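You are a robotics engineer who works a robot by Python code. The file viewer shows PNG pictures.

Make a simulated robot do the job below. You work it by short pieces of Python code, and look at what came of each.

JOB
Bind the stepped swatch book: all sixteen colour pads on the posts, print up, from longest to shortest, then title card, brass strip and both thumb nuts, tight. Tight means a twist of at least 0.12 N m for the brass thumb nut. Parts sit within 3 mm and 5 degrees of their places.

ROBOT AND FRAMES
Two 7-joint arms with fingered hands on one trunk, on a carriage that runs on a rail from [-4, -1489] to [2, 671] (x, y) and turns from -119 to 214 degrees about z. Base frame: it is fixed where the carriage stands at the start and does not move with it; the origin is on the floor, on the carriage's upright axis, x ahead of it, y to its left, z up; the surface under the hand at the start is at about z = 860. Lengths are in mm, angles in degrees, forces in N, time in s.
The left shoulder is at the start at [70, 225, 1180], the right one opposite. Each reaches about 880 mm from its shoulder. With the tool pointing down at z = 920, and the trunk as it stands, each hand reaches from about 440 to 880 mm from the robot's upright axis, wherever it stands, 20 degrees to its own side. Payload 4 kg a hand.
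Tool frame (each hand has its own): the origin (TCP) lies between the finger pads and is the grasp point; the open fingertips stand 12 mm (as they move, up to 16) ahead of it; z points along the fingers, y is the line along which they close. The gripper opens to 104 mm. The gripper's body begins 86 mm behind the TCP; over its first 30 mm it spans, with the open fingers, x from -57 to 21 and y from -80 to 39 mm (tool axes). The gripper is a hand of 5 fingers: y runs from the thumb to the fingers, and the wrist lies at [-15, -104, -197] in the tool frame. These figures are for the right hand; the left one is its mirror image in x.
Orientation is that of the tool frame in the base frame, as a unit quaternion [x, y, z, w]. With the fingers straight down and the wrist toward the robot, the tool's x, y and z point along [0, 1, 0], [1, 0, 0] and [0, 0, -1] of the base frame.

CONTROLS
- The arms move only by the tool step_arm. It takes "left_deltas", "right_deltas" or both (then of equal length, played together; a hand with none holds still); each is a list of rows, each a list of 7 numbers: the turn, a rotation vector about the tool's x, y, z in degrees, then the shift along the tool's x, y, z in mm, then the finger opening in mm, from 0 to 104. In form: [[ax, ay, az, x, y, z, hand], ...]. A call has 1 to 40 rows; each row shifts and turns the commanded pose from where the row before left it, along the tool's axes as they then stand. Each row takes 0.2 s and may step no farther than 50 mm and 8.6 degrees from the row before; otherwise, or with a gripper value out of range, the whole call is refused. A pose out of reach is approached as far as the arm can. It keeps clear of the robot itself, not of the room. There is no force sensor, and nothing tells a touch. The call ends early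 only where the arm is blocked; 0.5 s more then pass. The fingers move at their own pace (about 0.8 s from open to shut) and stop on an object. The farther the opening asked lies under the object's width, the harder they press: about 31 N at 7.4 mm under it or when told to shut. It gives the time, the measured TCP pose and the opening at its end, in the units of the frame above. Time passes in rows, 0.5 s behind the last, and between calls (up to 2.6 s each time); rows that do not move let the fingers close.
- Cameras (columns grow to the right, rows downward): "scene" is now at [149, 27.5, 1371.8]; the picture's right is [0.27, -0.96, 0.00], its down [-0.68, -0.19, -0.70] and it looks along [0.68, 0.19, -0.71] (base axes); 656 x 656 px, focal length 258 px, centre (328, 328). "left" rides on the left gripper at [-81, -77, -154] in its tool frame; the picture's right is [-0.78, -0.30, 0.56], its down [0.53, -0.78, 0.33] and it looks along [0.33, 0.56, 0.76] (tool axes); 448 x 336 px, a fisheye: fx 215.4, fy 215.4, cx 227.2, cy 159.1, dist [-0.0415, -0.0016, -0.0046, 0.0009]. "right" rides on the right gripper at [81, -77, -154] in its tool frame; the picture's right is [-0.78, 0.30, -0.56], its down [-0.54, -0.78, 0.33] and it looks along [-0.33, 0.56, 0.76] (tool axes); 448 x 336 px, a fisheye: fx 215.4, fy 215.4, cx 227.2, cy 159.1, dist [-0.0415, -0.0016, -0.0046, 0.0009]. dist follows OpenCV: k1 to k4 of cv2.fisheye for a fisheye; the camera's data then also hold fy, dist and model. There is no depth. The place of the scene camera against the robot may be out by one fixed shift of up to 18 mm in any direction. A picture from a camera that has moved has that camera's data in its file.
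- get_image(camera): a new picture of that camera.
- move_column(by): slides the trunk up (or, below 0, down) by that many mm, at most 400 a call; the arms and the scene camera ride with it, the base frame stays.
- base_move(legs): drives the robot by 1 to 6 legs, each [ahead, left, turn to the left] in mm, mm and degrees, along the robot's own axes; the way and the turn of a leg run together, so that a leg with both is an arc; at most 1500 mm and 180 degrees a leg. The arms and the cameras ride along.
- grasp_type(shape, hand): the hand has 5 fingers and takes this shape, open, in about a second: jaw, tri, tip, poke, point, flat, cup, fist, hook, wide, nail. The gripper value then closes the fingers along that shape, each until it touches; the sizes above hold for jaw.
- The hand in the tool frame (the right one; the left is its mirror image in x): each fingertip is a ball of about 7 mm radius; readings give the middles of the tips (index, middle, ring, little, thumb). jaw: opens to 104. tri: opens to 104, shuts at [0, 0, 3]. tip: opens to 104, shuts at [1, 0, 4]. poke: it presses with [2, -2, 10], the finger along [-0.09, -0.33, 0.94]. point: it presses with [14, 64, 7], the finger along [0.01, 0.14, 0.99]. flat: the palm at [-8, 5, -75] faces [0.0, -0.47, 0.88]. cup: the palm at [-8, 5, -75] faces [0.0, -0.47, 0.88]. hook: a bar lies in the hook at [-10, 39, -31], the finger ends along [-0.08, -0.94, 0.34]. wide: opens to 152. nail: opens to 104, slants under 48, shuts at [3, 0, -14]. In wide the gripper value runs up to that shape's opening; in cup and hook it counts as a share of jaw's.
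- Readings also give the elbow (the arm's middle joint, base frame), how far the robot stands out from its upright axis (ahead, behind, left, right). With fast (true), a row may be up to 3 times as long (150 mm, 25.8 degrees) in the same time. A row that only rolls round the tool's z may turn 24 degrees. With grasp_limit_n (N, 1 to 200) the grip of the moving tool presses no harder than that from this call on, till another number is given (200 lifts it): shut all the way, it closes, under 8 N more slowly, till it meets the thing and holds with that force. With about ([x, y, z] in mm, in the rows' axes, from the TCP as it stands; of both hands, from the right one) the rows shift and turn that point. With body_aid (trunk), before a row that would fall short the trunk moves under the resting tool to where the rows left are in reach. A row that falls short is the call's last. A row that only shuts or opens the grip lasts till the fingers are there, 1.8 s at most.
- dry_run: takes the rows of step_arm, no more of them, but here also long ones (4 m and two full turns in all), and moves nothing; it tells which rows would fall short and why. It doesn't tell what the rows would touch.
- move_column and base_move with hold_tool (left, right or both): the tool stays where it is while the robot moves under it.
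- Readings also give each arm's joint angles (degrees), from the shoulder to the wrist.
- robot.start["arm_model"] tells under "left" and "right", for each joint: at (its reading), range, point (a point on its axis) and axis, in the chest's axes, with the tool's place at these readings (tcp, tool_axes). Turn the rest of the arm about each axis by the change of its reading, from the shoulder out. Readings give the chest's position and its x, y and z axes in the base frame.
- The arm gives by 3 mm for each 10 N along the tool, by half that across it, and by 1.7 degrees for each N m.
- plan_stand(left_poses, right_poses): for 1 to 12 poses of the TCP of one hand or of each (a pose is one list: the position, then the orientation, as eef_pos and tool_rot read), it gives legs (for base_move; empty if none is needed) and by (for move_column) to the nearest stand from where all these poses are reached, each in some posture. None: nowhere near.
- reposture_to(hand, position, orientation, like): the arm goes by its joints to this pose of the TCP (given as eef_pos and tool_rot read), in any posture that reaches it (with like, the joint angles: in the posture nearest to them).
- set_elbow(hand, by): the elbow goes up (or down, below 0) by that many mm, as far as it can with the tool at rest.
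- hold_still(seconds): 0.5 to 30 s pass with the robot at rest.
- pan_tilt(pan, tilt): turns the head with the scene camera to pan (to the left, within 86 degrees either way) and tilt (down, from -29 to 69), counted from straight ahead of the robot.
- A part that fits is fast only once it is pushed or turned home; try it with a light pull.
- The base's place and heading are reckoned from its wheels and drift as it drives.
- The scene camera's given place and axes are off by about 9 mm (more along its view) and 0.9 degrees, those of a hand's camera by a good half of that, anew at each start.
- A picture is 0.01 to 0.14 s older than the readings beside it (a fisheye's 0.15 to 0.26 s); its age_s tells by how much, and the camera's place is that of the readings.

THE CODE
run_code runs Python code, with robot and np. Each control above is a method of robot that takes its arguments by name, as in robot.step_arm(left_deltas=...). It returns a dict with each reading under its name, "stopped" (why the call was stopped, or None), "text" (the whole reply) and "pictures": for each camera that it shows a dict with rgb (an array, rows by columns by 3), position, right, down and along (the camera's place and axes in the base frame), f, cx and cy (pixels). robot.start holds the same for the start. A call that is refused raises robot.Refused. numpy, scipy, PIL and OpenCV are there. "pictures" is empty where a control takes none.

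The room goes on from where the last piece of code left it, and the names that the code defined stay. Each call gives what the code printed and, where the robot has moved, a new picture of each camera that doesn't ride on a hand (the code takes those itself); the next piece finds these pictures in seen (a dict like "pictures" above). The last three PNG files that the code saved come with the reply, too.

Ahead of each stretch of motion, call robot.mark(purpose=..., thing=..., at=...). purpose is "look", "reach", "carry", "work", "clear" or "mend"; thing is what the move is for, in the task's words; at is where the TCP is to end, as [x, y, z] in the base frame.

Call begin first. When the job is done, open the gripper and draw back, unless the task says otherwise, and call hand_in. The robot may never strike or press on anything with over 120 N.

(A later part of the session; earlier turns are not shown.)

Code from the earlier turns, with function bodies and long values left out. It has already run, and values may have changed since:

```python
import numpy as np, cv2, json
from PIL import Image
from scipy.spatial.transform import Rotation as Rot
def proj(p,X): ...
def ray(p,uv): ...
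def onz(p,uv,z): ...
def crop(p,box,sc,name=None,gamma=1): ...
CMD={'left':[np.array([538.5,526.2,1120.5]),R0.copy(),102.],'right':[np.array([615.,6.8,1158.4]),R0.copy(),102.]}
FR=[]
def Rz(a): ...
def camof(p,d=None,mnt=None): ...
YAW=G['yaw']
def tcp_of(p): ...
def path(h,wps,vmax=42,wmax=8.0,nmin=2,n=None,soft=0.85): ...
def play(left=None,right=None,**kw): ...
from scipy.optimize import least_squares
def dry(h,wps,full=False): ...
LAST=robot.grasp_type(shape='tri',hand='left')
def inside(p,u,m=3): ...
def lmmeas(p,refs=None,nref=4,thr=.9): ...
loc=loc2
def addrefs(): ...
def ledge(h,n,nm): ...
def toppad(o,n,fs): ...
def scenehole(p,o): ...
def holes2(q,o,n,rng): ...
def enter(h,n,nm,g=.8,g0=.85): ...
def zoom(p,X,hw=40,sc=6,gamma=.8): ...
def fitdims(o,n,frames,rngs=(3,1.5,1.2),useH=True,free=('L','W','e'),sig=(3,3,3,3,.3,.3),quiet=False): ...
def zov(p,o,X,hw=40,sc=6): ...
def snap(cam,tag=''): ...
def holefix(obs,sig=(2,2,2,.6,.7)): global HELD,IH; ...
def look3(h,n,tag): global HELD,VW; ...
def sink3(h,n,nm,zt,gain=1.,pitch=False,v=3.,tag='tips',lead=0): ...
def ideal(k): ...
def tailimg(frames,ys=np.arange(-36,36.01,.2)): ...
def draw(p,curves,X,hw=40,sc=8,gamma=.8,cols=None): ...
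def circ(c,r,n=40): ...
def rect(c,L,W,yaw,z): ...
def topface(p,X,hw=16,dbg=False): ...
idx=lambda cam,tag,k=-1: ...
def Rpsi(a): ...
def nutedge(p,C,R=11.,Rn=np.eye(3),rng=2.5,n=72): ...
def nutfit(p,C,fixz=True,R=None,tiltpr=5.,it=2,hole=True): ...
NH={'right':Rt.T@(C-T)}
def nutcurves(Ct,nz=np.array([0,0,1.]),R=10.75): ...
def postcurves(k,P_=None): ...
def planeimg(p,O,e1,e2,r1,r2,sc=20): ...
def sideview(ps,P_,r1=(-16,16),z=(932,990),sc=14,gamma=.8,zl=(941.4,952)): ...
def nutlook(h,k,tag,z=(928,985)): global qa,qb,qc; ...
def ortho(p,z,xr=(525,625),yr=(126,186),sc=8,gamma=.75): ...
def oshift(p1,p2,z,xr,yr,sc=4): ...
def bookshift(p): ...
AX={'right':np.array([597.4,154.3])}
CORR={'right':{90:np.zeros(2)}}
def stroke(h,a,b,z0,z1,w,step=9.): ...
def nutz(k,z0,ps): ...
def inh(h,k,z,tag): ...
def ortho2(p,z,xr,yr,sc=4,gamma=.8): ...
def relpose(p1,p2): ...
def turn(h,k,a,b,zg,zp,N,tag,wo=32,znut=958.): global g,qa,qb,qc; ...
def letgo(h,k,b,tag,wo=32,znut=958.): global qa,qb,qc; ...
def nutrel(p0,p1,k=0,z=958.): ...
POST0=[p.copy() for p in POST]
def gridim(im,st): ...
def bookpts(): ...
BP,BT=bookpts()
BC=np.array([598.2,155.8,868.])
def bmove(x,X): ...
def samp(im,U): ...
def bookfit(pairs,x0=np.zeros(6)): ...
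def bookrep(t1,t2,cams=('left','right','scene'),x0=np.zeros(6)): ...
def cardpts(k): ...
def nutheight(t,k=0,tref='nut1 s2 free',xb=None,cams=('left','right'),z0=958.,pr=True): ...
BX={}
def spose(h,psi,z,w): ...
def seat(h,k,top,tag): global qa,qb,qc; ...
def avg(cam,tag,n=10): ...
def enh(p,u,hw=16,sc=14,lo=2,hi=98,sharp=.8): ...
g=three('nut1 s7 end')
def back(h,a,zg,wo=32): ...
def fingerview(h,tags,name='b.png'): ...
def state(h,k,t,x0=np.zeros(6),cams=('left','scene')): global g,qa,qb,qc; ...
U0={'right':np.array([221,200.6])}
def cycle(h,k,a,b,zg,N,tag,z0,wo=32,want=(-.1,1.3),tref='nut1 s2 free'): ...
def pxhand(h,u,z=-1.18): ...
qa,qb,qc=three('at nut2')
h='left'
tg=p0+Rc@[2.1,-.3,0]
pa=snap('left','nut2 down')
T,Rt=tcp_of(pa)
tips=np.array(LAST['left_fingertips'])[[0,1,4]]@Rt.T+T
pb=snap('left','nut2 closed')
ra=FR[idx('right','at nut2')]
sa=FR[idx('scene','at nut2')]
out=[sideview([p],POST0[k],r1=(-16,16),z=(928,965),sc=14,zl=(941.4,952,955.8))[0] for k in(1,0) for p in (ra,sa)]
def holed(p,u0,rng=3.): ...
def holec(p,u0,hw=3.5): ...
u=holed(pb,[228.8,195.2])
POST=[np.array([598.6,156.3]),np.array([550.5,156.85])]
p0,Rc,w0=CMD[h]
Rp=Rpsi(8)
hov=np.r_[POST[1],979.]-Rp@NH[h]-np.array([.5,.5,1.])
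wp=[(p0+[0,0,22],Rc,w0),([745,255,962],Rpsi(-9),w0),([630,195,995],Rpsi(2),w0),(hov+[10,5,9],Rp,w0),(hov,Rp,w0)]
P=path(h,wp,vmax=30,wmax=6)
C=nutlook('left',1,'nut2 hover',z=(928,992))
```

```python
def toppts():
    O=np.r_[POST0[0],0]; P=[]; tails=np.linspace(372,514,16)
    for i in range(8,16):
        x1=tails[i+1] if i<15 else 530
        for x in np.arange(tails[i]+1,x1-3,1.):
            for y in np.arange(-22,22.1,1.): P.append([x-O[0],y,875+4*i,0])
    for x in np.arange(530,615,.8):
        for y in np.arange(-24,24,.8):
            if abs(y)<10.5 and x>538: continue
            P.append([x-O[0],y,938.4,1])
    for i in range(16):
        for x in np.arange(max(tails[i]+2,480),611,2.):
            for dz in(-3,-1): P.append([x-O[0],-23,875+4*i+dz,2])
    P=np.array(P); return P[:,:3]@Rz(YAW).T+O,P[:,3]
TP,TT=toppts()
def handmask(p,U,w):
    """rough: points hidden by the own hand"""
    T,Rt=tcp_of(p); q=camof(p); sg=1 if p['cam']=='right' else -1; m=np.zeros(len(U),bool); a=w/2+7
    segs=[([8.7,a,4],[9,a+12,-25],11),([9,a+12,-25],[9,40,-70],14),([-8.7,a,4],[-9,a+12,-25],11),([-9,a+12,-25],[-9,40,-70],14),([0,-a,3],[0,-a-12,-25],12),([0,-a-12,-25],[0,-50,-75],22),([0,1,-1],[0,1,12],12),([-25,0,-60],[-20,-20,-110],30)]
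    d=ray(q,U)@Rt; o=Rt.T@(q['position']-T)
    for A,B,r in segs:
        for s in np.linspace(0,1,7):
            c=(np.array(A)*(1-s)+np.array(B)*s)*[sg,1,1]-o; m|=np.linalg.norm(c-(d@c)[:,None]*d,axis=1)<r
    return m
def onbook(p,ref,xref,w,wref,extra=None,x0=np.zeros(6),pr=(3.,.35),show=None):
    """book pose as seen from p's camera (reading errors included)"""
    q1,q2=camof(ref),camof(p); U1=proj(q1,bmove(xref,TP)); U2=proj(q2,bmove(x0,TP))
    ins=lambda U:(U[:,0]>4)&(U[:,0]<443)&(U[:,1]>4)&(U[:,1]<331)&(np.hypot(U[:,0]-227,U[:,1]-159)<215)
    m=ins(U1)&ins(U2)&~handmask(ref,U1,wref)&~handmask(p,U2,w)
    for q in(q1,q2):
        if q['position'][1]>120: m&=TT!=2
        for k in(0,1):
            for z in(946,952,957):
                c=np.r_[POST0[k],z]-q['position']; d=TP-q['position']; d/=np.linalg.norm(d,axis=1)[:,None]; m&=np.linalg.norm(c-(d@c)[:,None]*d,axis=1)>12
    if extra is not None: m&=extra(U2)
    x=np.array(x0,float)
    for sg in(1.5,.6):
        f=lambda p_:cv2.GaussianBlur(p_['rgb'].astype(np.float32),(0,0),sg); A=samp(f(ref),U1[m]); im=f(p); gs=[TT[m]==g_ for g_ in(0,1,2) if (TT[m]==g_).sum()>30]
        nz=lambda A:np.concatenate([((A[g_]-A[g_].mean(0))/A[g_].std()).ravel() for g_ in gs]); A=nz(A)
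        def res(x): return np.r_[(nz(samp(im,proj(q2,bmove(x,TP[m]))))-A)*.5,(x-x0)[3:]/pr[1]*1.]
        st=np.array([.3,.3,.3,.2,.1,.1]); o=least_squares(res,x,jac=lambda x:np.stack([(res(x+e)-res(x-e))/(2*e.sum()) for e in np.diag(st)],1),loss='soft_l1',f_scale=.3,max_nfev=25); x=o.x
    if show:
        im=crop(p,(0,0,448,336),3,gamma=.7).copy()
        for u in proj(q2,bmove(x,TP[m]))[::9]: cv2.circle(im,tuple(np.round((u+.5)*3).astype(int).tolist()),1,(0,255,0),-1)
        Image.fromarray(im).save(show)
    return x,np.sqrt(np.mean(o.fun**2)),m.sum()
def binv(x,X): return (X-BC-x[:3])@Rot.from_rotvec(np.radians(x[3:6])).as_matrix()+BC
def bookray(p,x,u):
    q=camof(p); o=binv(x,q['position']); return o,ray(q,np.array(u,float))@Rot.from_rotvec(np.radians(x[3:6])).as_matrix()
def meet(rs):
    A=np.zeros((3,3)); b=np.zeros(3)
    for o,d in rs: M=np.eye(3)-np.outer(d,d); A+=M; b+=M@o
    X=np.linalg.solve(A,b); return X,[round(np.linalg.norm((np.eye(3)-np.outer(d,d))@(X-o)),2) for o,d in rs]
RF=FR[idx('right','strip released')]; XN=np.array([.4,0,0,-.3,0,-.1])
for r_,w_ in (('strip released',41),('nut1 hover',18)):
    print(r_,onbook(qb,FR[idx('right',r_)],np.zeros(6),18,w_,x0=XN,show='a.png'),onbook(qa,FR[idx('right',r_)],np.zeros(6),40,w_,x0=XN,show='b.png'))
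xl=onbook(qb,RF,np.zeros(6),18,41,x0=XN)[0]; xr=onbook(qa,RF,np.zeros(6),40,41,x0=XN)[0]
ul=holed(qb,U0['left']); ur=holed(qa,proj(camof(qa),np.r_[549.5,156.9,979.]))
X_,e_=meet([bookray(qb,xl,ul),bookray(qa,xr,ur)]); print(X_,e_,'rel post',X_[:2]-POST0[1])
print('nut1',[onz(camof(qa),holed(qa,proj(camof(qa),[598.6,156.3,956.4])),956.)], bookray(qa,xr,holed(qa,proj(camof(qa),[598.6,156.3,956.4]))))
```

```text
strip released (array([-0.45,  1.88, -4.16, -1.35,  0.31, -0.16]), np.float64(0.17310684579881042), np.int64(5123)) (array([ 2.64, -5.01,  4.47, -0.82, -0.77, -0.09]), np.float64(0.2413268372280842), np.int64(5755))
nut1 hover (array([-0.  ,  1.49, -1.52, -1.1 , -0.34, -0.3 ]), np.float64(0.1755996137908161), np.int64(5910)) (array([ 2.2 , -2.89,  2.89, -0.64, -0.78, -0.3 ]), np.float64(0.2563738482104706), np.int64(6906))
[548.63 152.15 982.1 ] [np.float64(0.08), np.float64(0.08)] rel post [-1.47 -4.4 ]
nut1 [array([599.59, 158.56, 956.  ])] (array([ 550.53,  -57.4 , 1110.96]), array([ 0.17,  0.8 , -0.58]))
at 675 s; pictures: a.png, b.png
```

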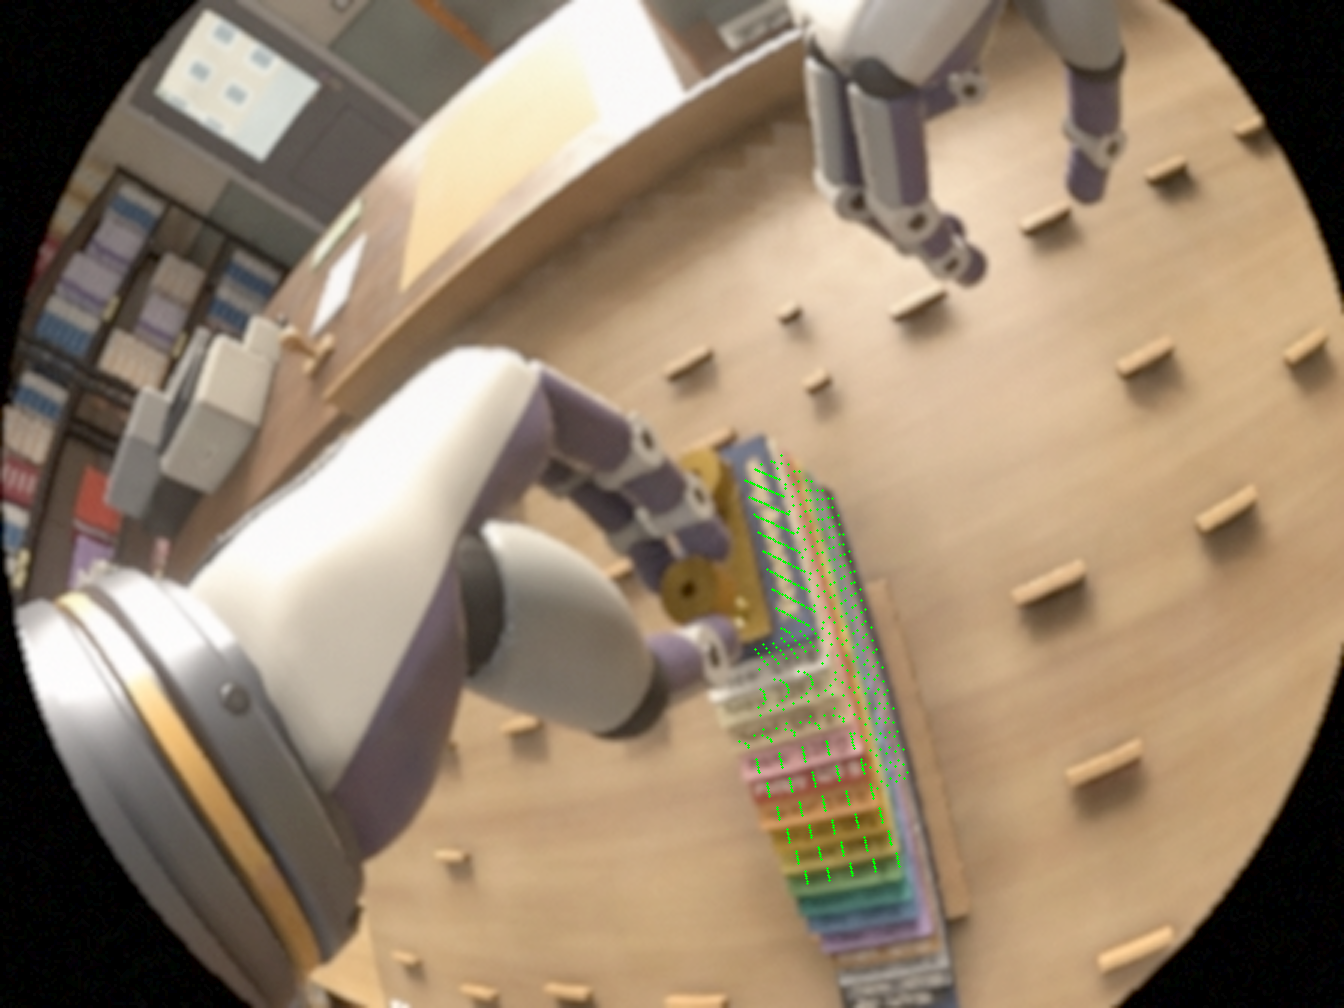

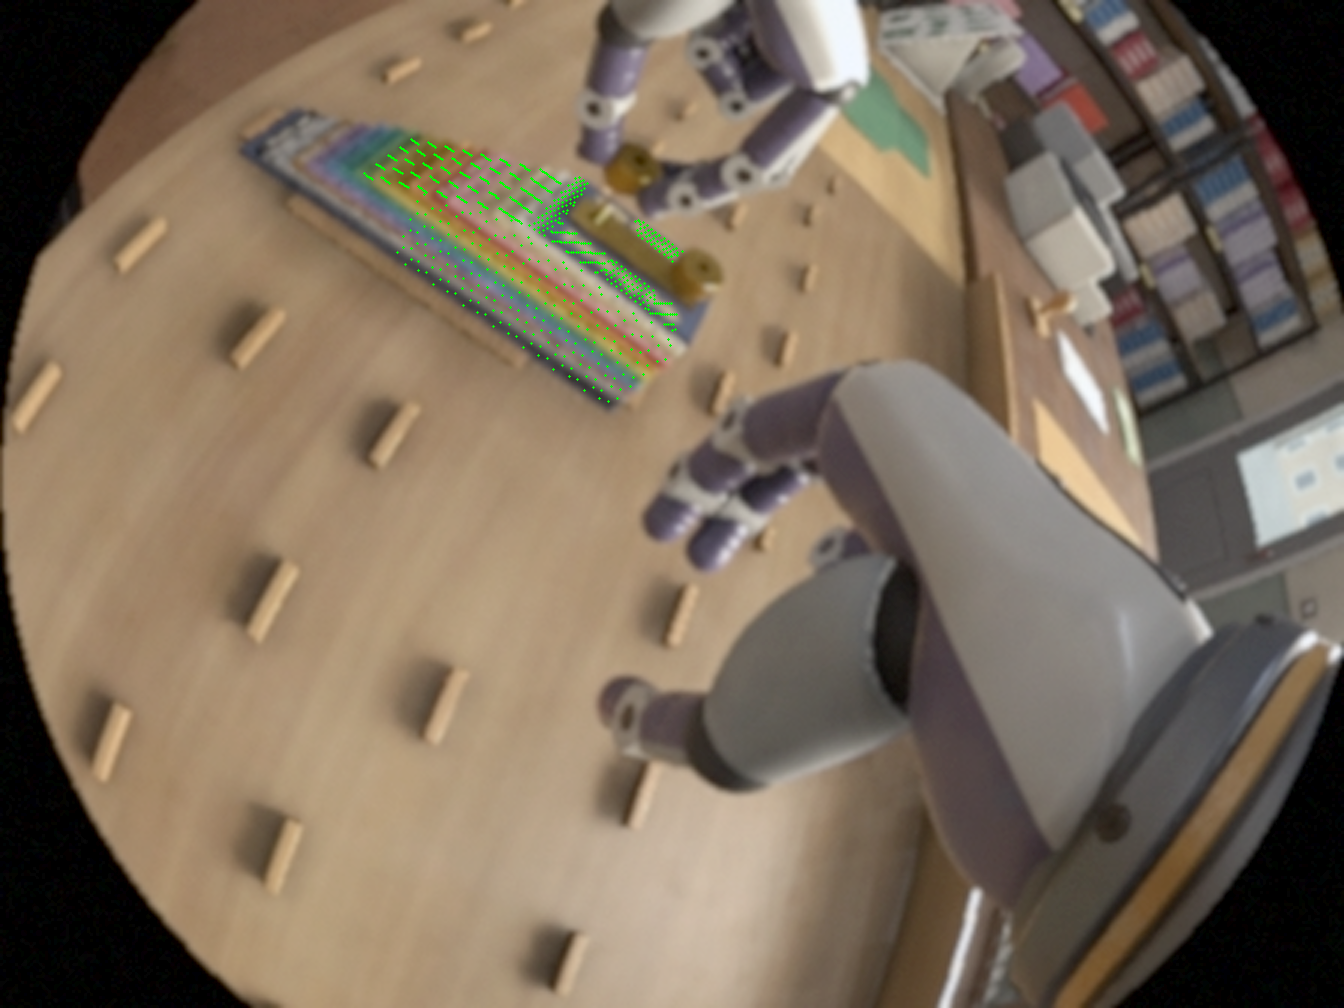

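```python
def cardshift(p,ref,w,wref,x0=XN,xref=np.zeros(6)):
    q1,q2=camof(ref),camof(p); P_=TP[TT==1]; U1=proj(q1,bmove(xref,P_)); U2=proj(q2,bmove(x0,P_))
    m=~handmask(ref,U1,wref)&~handmask(p,U2,w)
    for q in(q1,q2):
        for k in(0,1):
            for z in(946,952,957):
                c=np.r_[POST0[k],z]-q['position']; d=P_-q['position']; d/=np.linalg.norm(d,axis=1)[:,None]; m&=np.linalg.norm(c-(d@c)[:,None]*d,axis=1)>12
    m&=(P_[:,1]<150) if q2['position'][1]<157 else (P_[:,1]>163)
    s=np.zeros(2)
    for sg in(1.3,.5):
        f=lambda p_:cv2.GaussianBlur(p_['rgb'].astype(np.float32),(0,0),sg); nz=lambda A:((A-A.mean(0))/A.std()).ravel(); A=nz(samp(f(ref),U1[m])); im=f(p)
        res=lambda s:nz(samp(im,proj(q2,bmove(x0,P_[m])+[s[0],s[1],0])))-A
        o=least_squares(res,s,jac=lambda s:np.stack([(res(s+e)-res(s-e))/.6 for e in .3*np.eye(2)],1),loss='soft_l1',f_scale=.3); s=o.x
    return x0+np.r_[s,0,0,0,0],round(float(np.sqrt(np.mean(o.fun**2))),2),int(m.sum())
def nut2pos(z0):
    xl=cardshift(qb,RF,18,41); xr=cardshift(qa,RF,40,41); print('left',xl,'right',xr); xl,xr=xl[0],xr[0]
    ul=holed(qb,U0['left']); T,Rt=tcp_of(qb); C0=onz(camof(qb),ul,T[2]+.8); ur=holed(qa,proj(camof(qa),[POST[1][0],POST[1][1],z0]))
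    rl,rr=bookray(qb,xl,ul),bookray(qa,xr,ur); X_,e_=meet([rl,rr]); print('px',ul,'meet',X_,e_,'rel post',X_[:2]-POST0[1],'tcp z',T[2])
    for z in np.round(X_[2])+np.array([-1,0,1]): print('  z',z,[(o+d*(z-o[2])/d[2])[:2]-POST0[1] for o,d in(rl,rr)])
    o,d=bookray(qa,xr,holed(qa,proj(camof(qa),[598.6,156.3,956.4]))); print('  nut1 by right at 955.9',(o+d*(955.9-o[2])/d[2])[:2]-POST0[0])
    return X_
nut2pos(979)
xl=cardshift(qb,RF,18,41)[0]; P1=bmove(xl,np.array([[*POST0[1],950.]]))[0]; print(P1)
lf=avg('left','nut2 hover avg',6); lf['rgb']=lf['avg'].astype(np.uint8)
Image.fromarray(np.hstack([sideview([lf],P1,r1=(-16,16),z=(928,992),sc=14,gamma=.7)[0],sideview([qa],bmove(cardshift(qa,RF,40,41)[0],np.array([[*POST0[1],950.]]))[0],r1=(-16,16),z=(928,992),sc=14,gamma=.7)[0]])).save('a.png')
```

```text
left (array([-1.42,  1.92,  0.  , -0.3 ,  0.  , -0.1 ]), 0.37, 1066) right (array([ 1.26,  0.51,  0.  , -0.3 ,  0.  , -0.1 ]), 0.58, 1066)
px [228.96 196.1 ] meet [548.3  151.57 983.26] [np.float64(0.16), np.float64(0.16)] rel post [-1.8  -4.98] tcp z 977.4960430061951
  z 982.0 [array([-1.42, -4.37]), array([-1.68, -2.8 ])]
  z 983.0 [array([-1.85, -4.94]), array([-1.67, -4.39])]
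  z 984.0 [array([-2.28, -5.51]), array([-1.67, -5.98])]
  nut1 by right at 955.9 [0.16 1.94]
[548.68 158.99 949.99]
at 675 s; pictures: a.png
```

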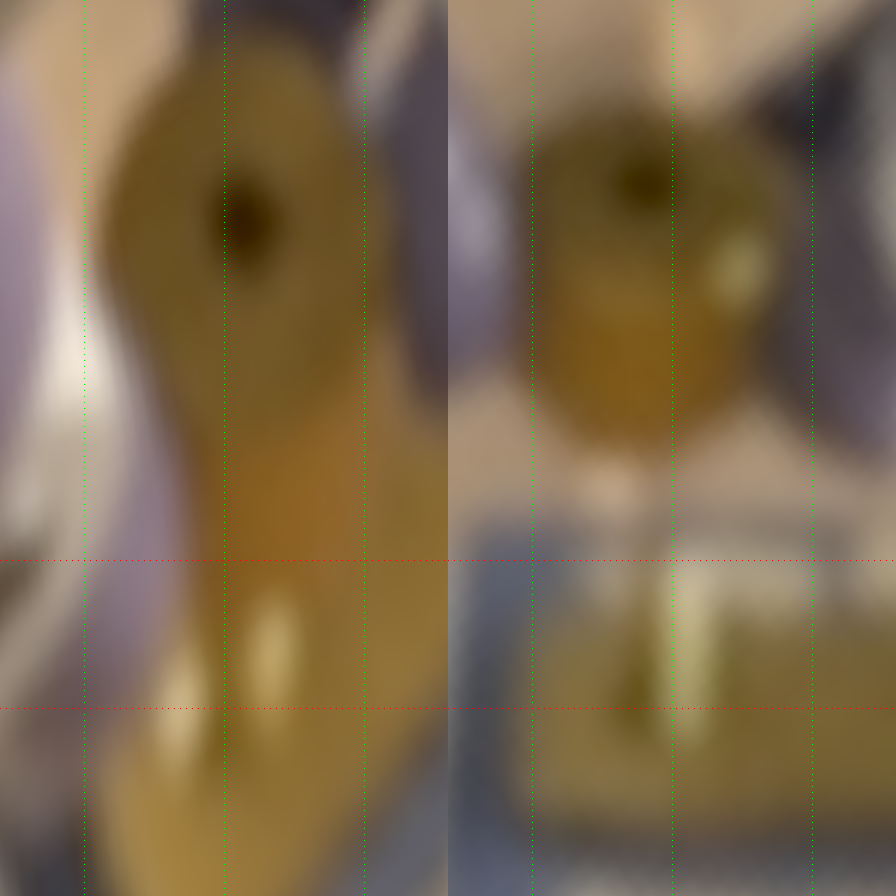

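```python
p0,Rc,w0=CMD[h]; tg=p0+[1.3,1.3,-10]
P=path(h,[(p0+[1.1,1.1,-5],Rc,w0),(tg,Rc,w0)],vmax=8); play(left=P+[P[-1]]*2,tol=5)
C=nutlook('left',1,'nut2 tip',z=(928,982)); nut2pos(969)
Image.fromarray(np.hstack([zoom(qb,[555,156,955],30,10,.65)[0],zoom(qa,[555,156,955],25,12,.65)[0],zoom(qc,[555,156,955],15,20)[0]])).save('b.png')
```

```text
left cmd [548.72 156.82 967.2 ] err [ 1.28 -0.22  1.  ] rot [-0.01  0.16  0.03] w 14.1 t 675.9 n 5
right nut2 tip d [-0.96  0.83  0.08  0.    0.03 -0.02] sd [0.15 0.19 0.23 0.09 0.07 0.03] n 22 lm 8 rms 0.43
left nut2 tip d [0. 0. 0. 0. 0. 0.] sd [1.  1.  1.  0.2 0.2 0.2] n 6 lm 0 rms 0.0
scene nut2 tip d [ 0.06  0.1   0.1  -0.    0.04 -0.05] sd [0.45 0.65 0.44 0.05 0.05 0.03] n 36 lm 15 rms 0.65
tcp [549.54 157.15 967.53] true-cmd [0.82 0.33 0.33] hole px [228.61 196.44] nut top [551.64 157.97 968.32] rel post [1.14 1.12] in hand [ 0.52  2.19 -0.8 ]
left (array([-0.23,  1.27,  0.  , -0.3 ,  0.  , -0.1 ]), 0.35, 1066) right (array([ 0.74,  0.4 ,  0.  , -0.3 ,  0.  , -0.1 ]), 0.54, 1066)
px [228.61 196.44] meet [550.2  153.75 972.57] [np.float64(0.16), np.float64(0.16)] rel post [ 0.1 -2.8] tcp z 967.5298303155298
  z 972.0 [array([ 0.18, -2.58]), array([ 0.23, -1.75])]
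  z 973.0 [array([-0.25, -3.15]), array([ 0.22, -3.25])]
  z 974.0 [array([-0.68, -3.73]), array([ 0.21, -4.74])]
  nut1 by right at 955.9 [0.91 2.24]
at 676 s; pictures: scene, a.png, b.png
```

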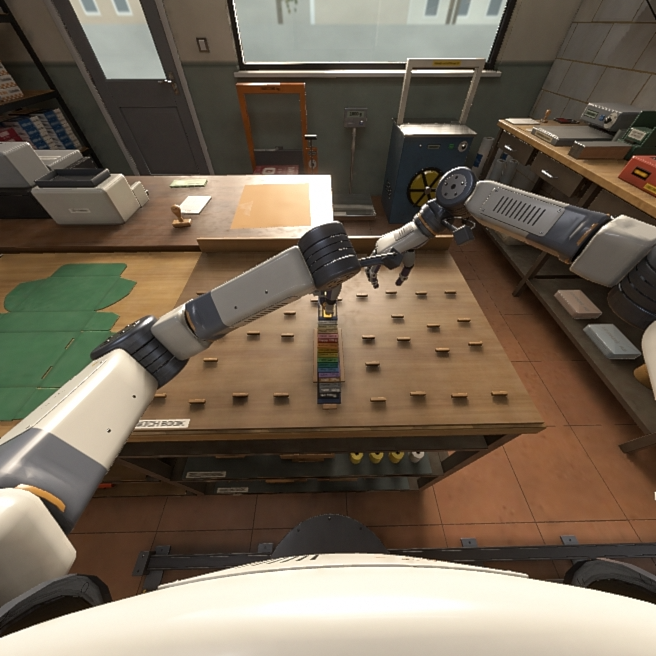

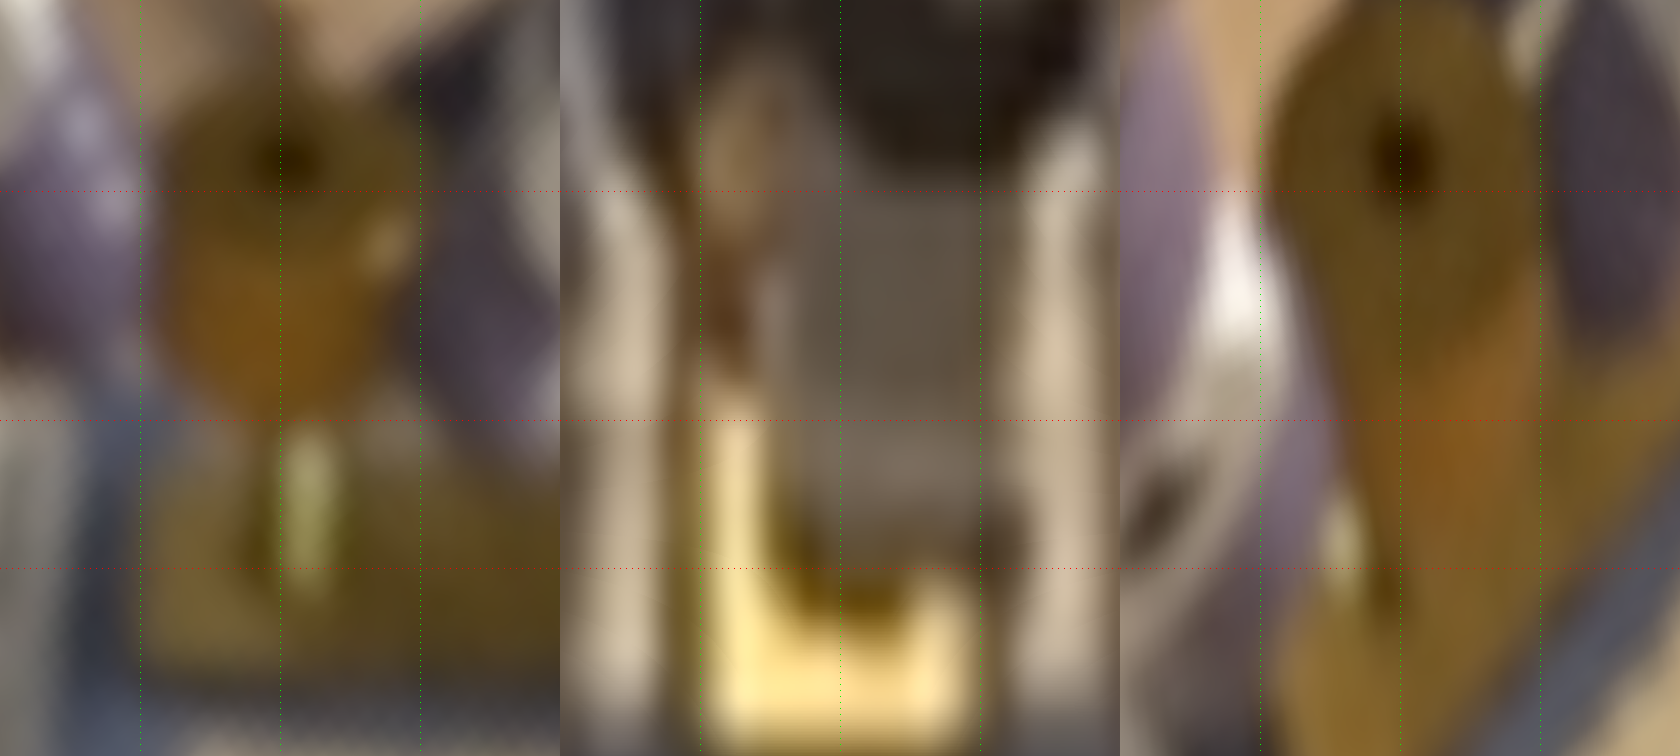

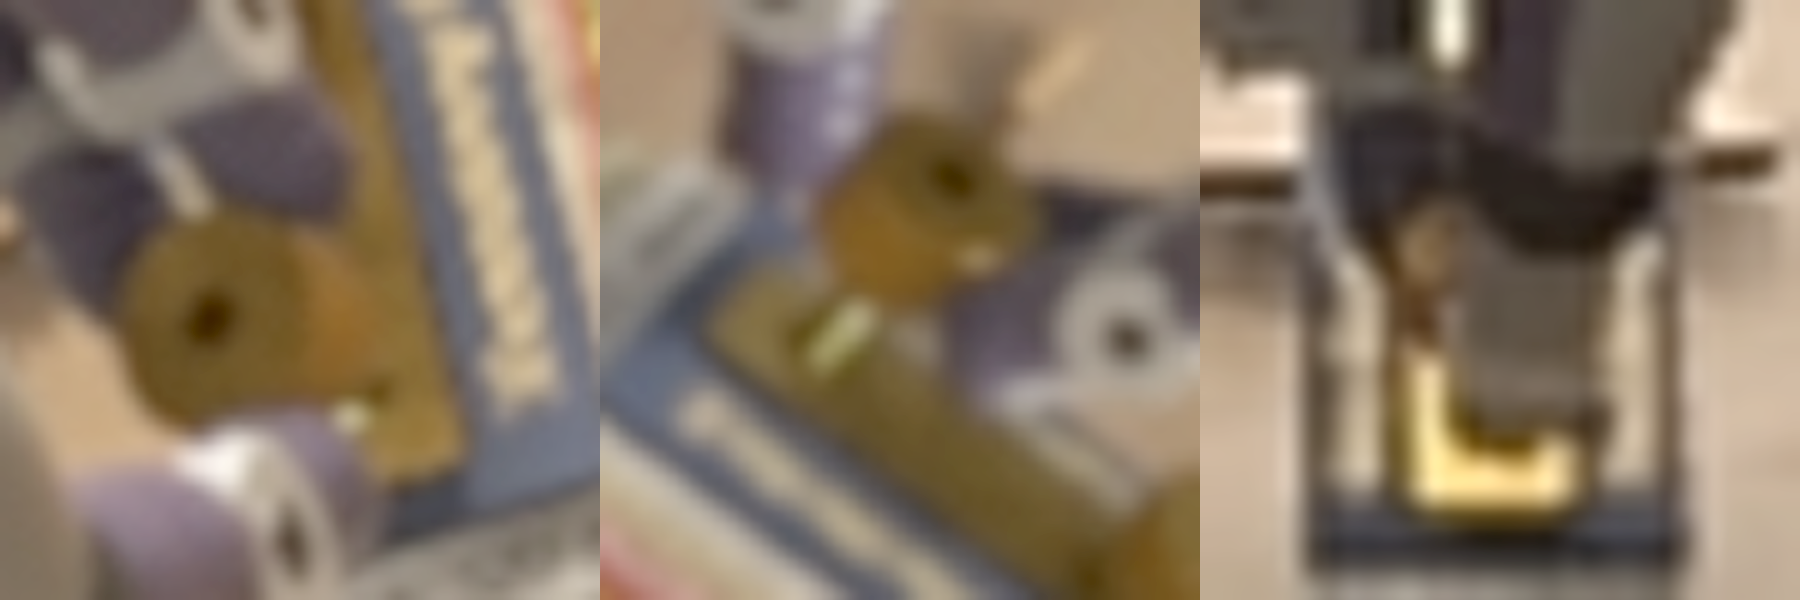

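```python
p0,Rc,w0=CMD[h]
P=[[p0+[-.1,.3,-dz],Rc,w0] for dz in(1.2,2.8,4.4,6.)]; play(left=P+[P[-1]]*2,tol=5)
C=nutlook('left',1,'nut2 on',z=(928,982))
Image.fromarray(np.hstack([zoom(qb,[555,156,955],30,10,.65)[0],zoom(qa,[555,156,955],25,12,.65)[0],zoom(qc,[555,156,955],15,20)[0]])).save('b.png')
```

```text
left cmd [548.62 157.12 961.2 ] err [0.28 0.88 0.  ] rot [-0.02  0.32  0.03] w 14.2 t 677.2 n 6
right nut2 on d [-0.98  0.87  0.24 -0.05  0.02 -0.01] sd [0.16 0.19 0.24 0.1  0.07 0.03] n 22 lm 8 rms 0.47
left nut2 on d [0. 0. 0. 0. 0. 0.] sd [1.  1.  1.  0.2 0.2 0.2] n 6 lm 0 rms 0.0
scene nut2 on d [ 0.07  0.55  0.07 -0.04  0.04 -0.07] sd [0.45 0.66 0.45 0.05 0.05 0.03] n 36 lm 15 rms 0.65
tcp [548.74 157.57 960.92] true-cmd [ 0.12  0.45 -0.28] hole px [228.39 196.11] nut top [551.21 158.54 961.7 ] rel post [0.71 1.69] in hand [ 0.62  2.57 -0.8 ]
at 677 s; pictures: scene, a.png, b.png
```

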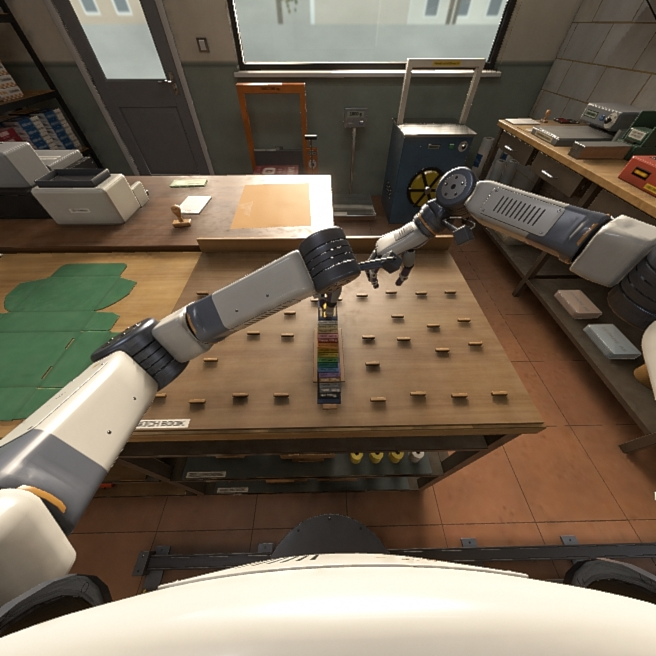

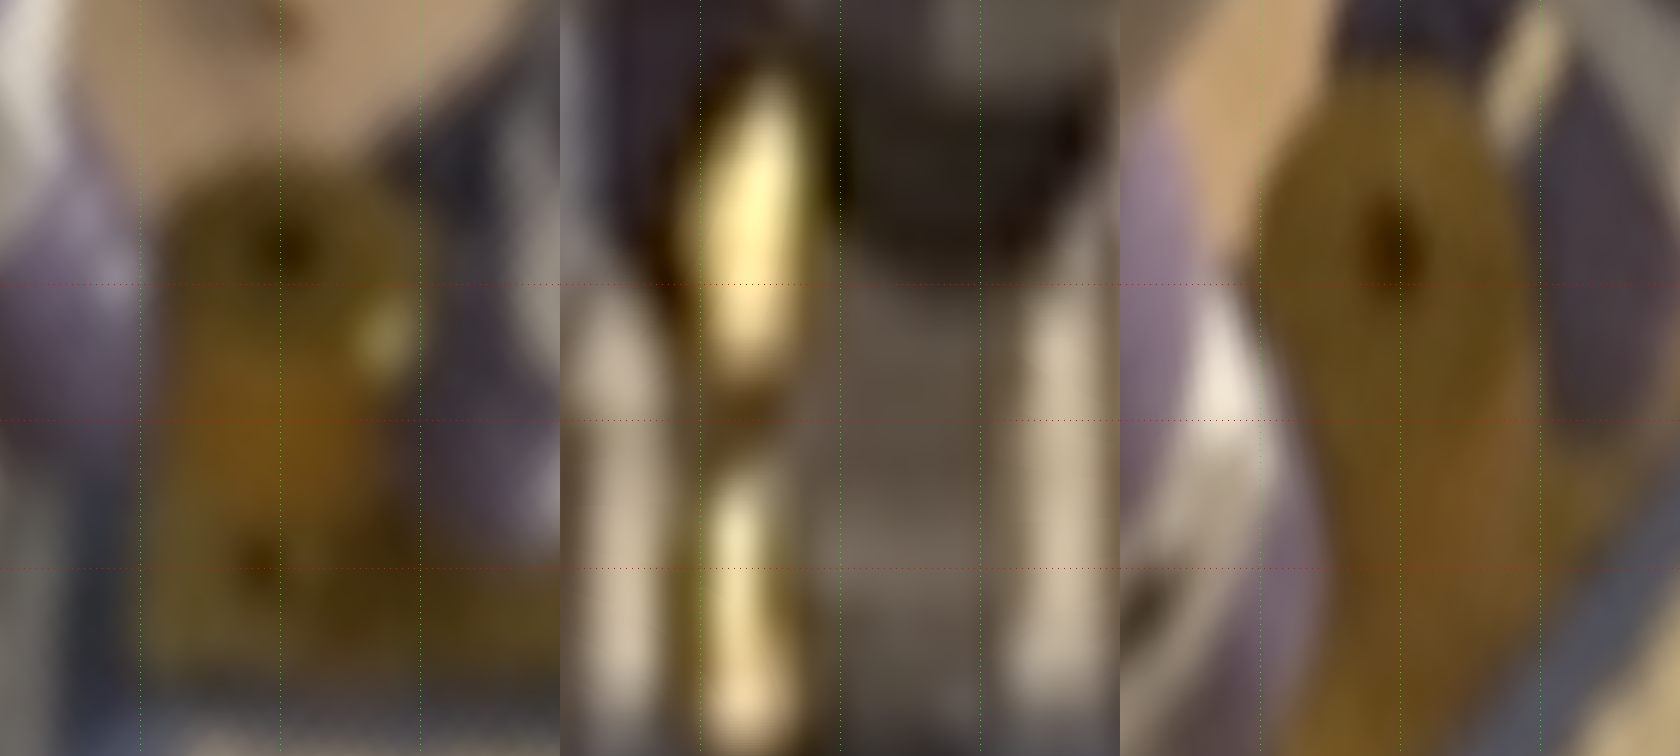

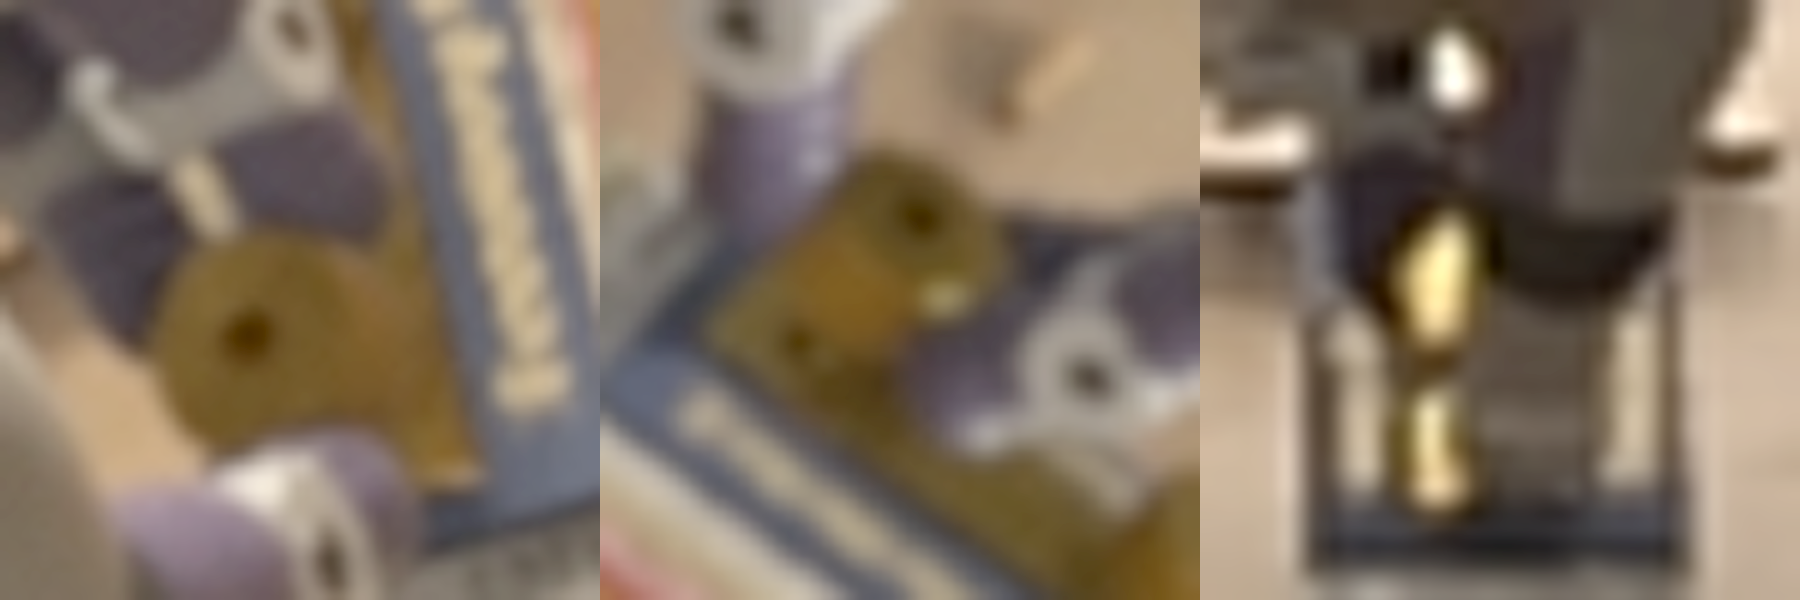

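```python
def sidepts():
    O=np.r_[POST0[0],0]; P=[]; tails=np.linspace(372,514,16)
    for i in range(16):
        for x in np.arange(tails[i]+2,612,2.):
            for dz in(-3,-1): P.append([x-O[0],-23,875+4*i+dz])
    return np.array(P)@Rz(YAW).T+O
SP_=sidepts(); RB=FR[idx('right','at nut2')]; SB=FR[idx('scene','at nut2')]
def bookmove(pr_,ps_,x0=np.zeros(6)):
    x=np.array(x0,float); top=BP[(BT==0)&(BP[:,0]<515)]
    for sg in(1.5,.7):
        D=[]
        for p1,p2,X_ in((RB,pr_,np.vstack([top,SP_])),(SB,ps_,top[top[:,0]<480])):
            f=lambda p:cv2.GaussianBlur(p['rgb'].astype(np.float32),(0,0),sg); A=samp(f(p1),proj(camof(p1),X_)); D.append((camof(p2),f(p2),X_,(A-A.mean(0))/A.std()))
        def res(x):
            o=[]
            for q2,im,X_,A in D:
                B=samp(im,proj(q2,bmove(x,X_))); o.append(((B-B.mean(0))/B.std()-A).ravel())
            lift=23*abs(np.radians(x[3]))
            return np.r_[np.concatenate(o),(x[2]-lift)*8]
        st=np.array([.3,.3,.3,.2,.1,.1]); o=least_squares(res,x,jac=lambda x:np.stack([(res(x+e)-res(x-e))/(2*e.sum()) for e in np.diag(st)],1),loss='soft_l1',f_scale=.3,max_nfev=20); x=o.x
    return x
def state2(t,z0=958.):
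    global qa,qb,qc,g
    qa,qb,qc=g=[snap(c,t) for c in('right','left','scene')]
    for p in g: loc(p,pr=(1.,.2),quiet=True)
    x=BX[t]=bookmove(qa,qc); tp=np.array([[*POST[1],952.]]); u=holed(qb,U0['left'],5)
    print(t,'book',x,'post top moved',(bmove(x,tp)-tp)[0],'\n   hole px',u,'in hand',pxhand('left',u,-.8),'tips',np.array(LAST['left_fingertips'])[[0,1,4]].tolist())
    return x
def h2(p,z0):
    """nut 2 height less nut 1 height, from the right camera"""
    q=camof(p); o=[]
    for k,z in((1,z0+1.3),(0,957.3)):
        u=holed(p,proj(q,np.r_[POST[k],z]),2.5); d=ray(q,u); v=np.r_[POST[k],0]-q['position']; t=(v[:2]@d[:2])/(d[:2]@d[:2]); o.append((q['position']+t*d)[2])
    return round(o[0],2),round(o[1],2),round(o[0]-o[1],2)
p0,Rc,w0=CMD[h]; NH['left']=np.array([0,1.4,-.8]); AX['left']=(p0+Rc@NH[h])[:2]; print(AX['left'])
CORR['left']={8:np.zeros(2),-90:np.array([0,-.8]),-150:np.array([0,-.8])}
robot.mark(purpose="work",thing="thumb nut",at=[550,157,954])
P=[spose(h,8,z,5.) for z in(959.6,958,956.6,955.8)]; play(left=P+[P[-1]]*2,tol=5); state2('nut2 low'); print(h2(qa,958.9))
P=stroke(h,8,-45,955.8,955.5,5.,8); play(left=P+[P[-1]]*2,tol=5); state2('nut2 s1 -45'); print(h2(qa,958.9))
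fingerview(h,['nut2 on','nut2 low','nut2 s1 -45'])
```

```text
[550.01 157.32]
left cmd [548.62 157.12 955.8 ] err [ 0.98 -0.32  1.6 ] rot [-0.01  0.16  0.03] w 14.2 t 678.5 n 6
nut2 low book [-0.05 -0.09 -0.92  0.15  0.16  0.06] post top moved [ 0.19 -0.36 -0.78] 
   hole px [228.14 196.66] in hand [1.02 2.24] tips [[-9.4, 12.1, 4.5], [9.8, 13.0, 2.7], [1.0, -14.7, 2.2]]
(np.float64(960.97), np.float64(958.08), np.float64(2.89))
left cmd [549.02 157.88 955.5 ] err [ 0.28 -0.18  1.5 ] rot [-0.27 -0.24  0.18] w 14.5 t 681.0 n 11
nut2 s1 -45 book [-0.15  1.68 -2.19  0.91  0.51  0.49] post top moved [ 0.6  -0.06 -1.76] 
   hole px [228.19 196.71] in hand [0.99 2.17] tips [[-9.6, 13.6, 4.1], [10.0, 11.7, 3.1], [-0.1, -15.3, 2.7]]
(np.float64(961.07), np.float64(959.48), np.float64(1.59))
at 681 s; pictures: scene, b.png
```

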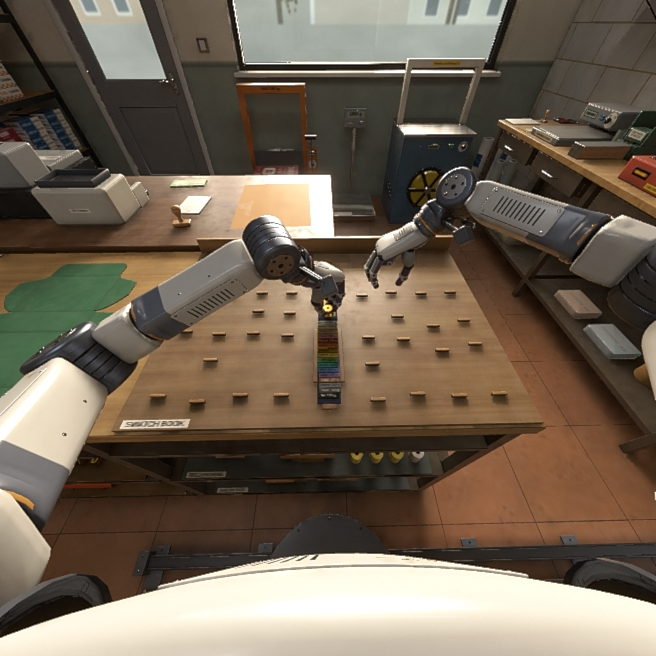

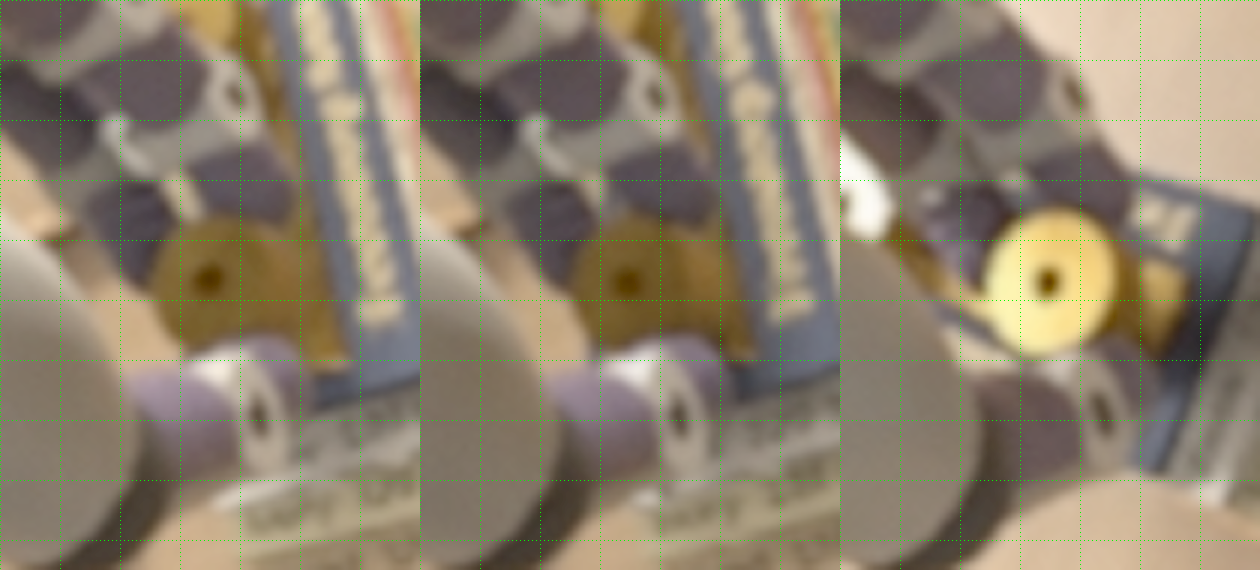

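```python
tg=['at nut2','nut2 on','nut2 low','nut2 s1 -45']
for t in tg:
    p=FR[idx('right',t)]; print(t,p['d'],len(p['lm']),holed(p,[234.6,89.],2.5),tcp_of(p)[0])
Image.fromarray(np.hstack([gridim(crop(FR[idx('right',t)],(180,45,250,140),7,gamma=.6),70) for t in tg])).save('a.png')
Image.fromarray(np.hstack([ortho2(FR[idx('scene',t)],872,(345,700),(110,200),4) for t in tg])).save('b.png')
```

```text
at nut2 [-1.38  1.39 -0.08  0.02  0.04  0.03] 8 [234.86  89.1 ] [625.52  11.39 967.44]
nut2 on [-0.98  0.87  0.24 -0.05  0.02 -0.01] 8 [234.81  88.46] [625.99  11.19 967.69]
nut2 low [-1.03  1.06  0.21 -0.04  0.02 -0.01] 8 [234.77  88.31] [625.85  11.38 967.77]
nut2 s1 -45 [-1.07  0.88  0.2  -0.02  0.01 -0.02] 8 [235.59  87.63] [625.84  10.84 967.8 ]
at 681 s; pictures: a.png, b.png
```

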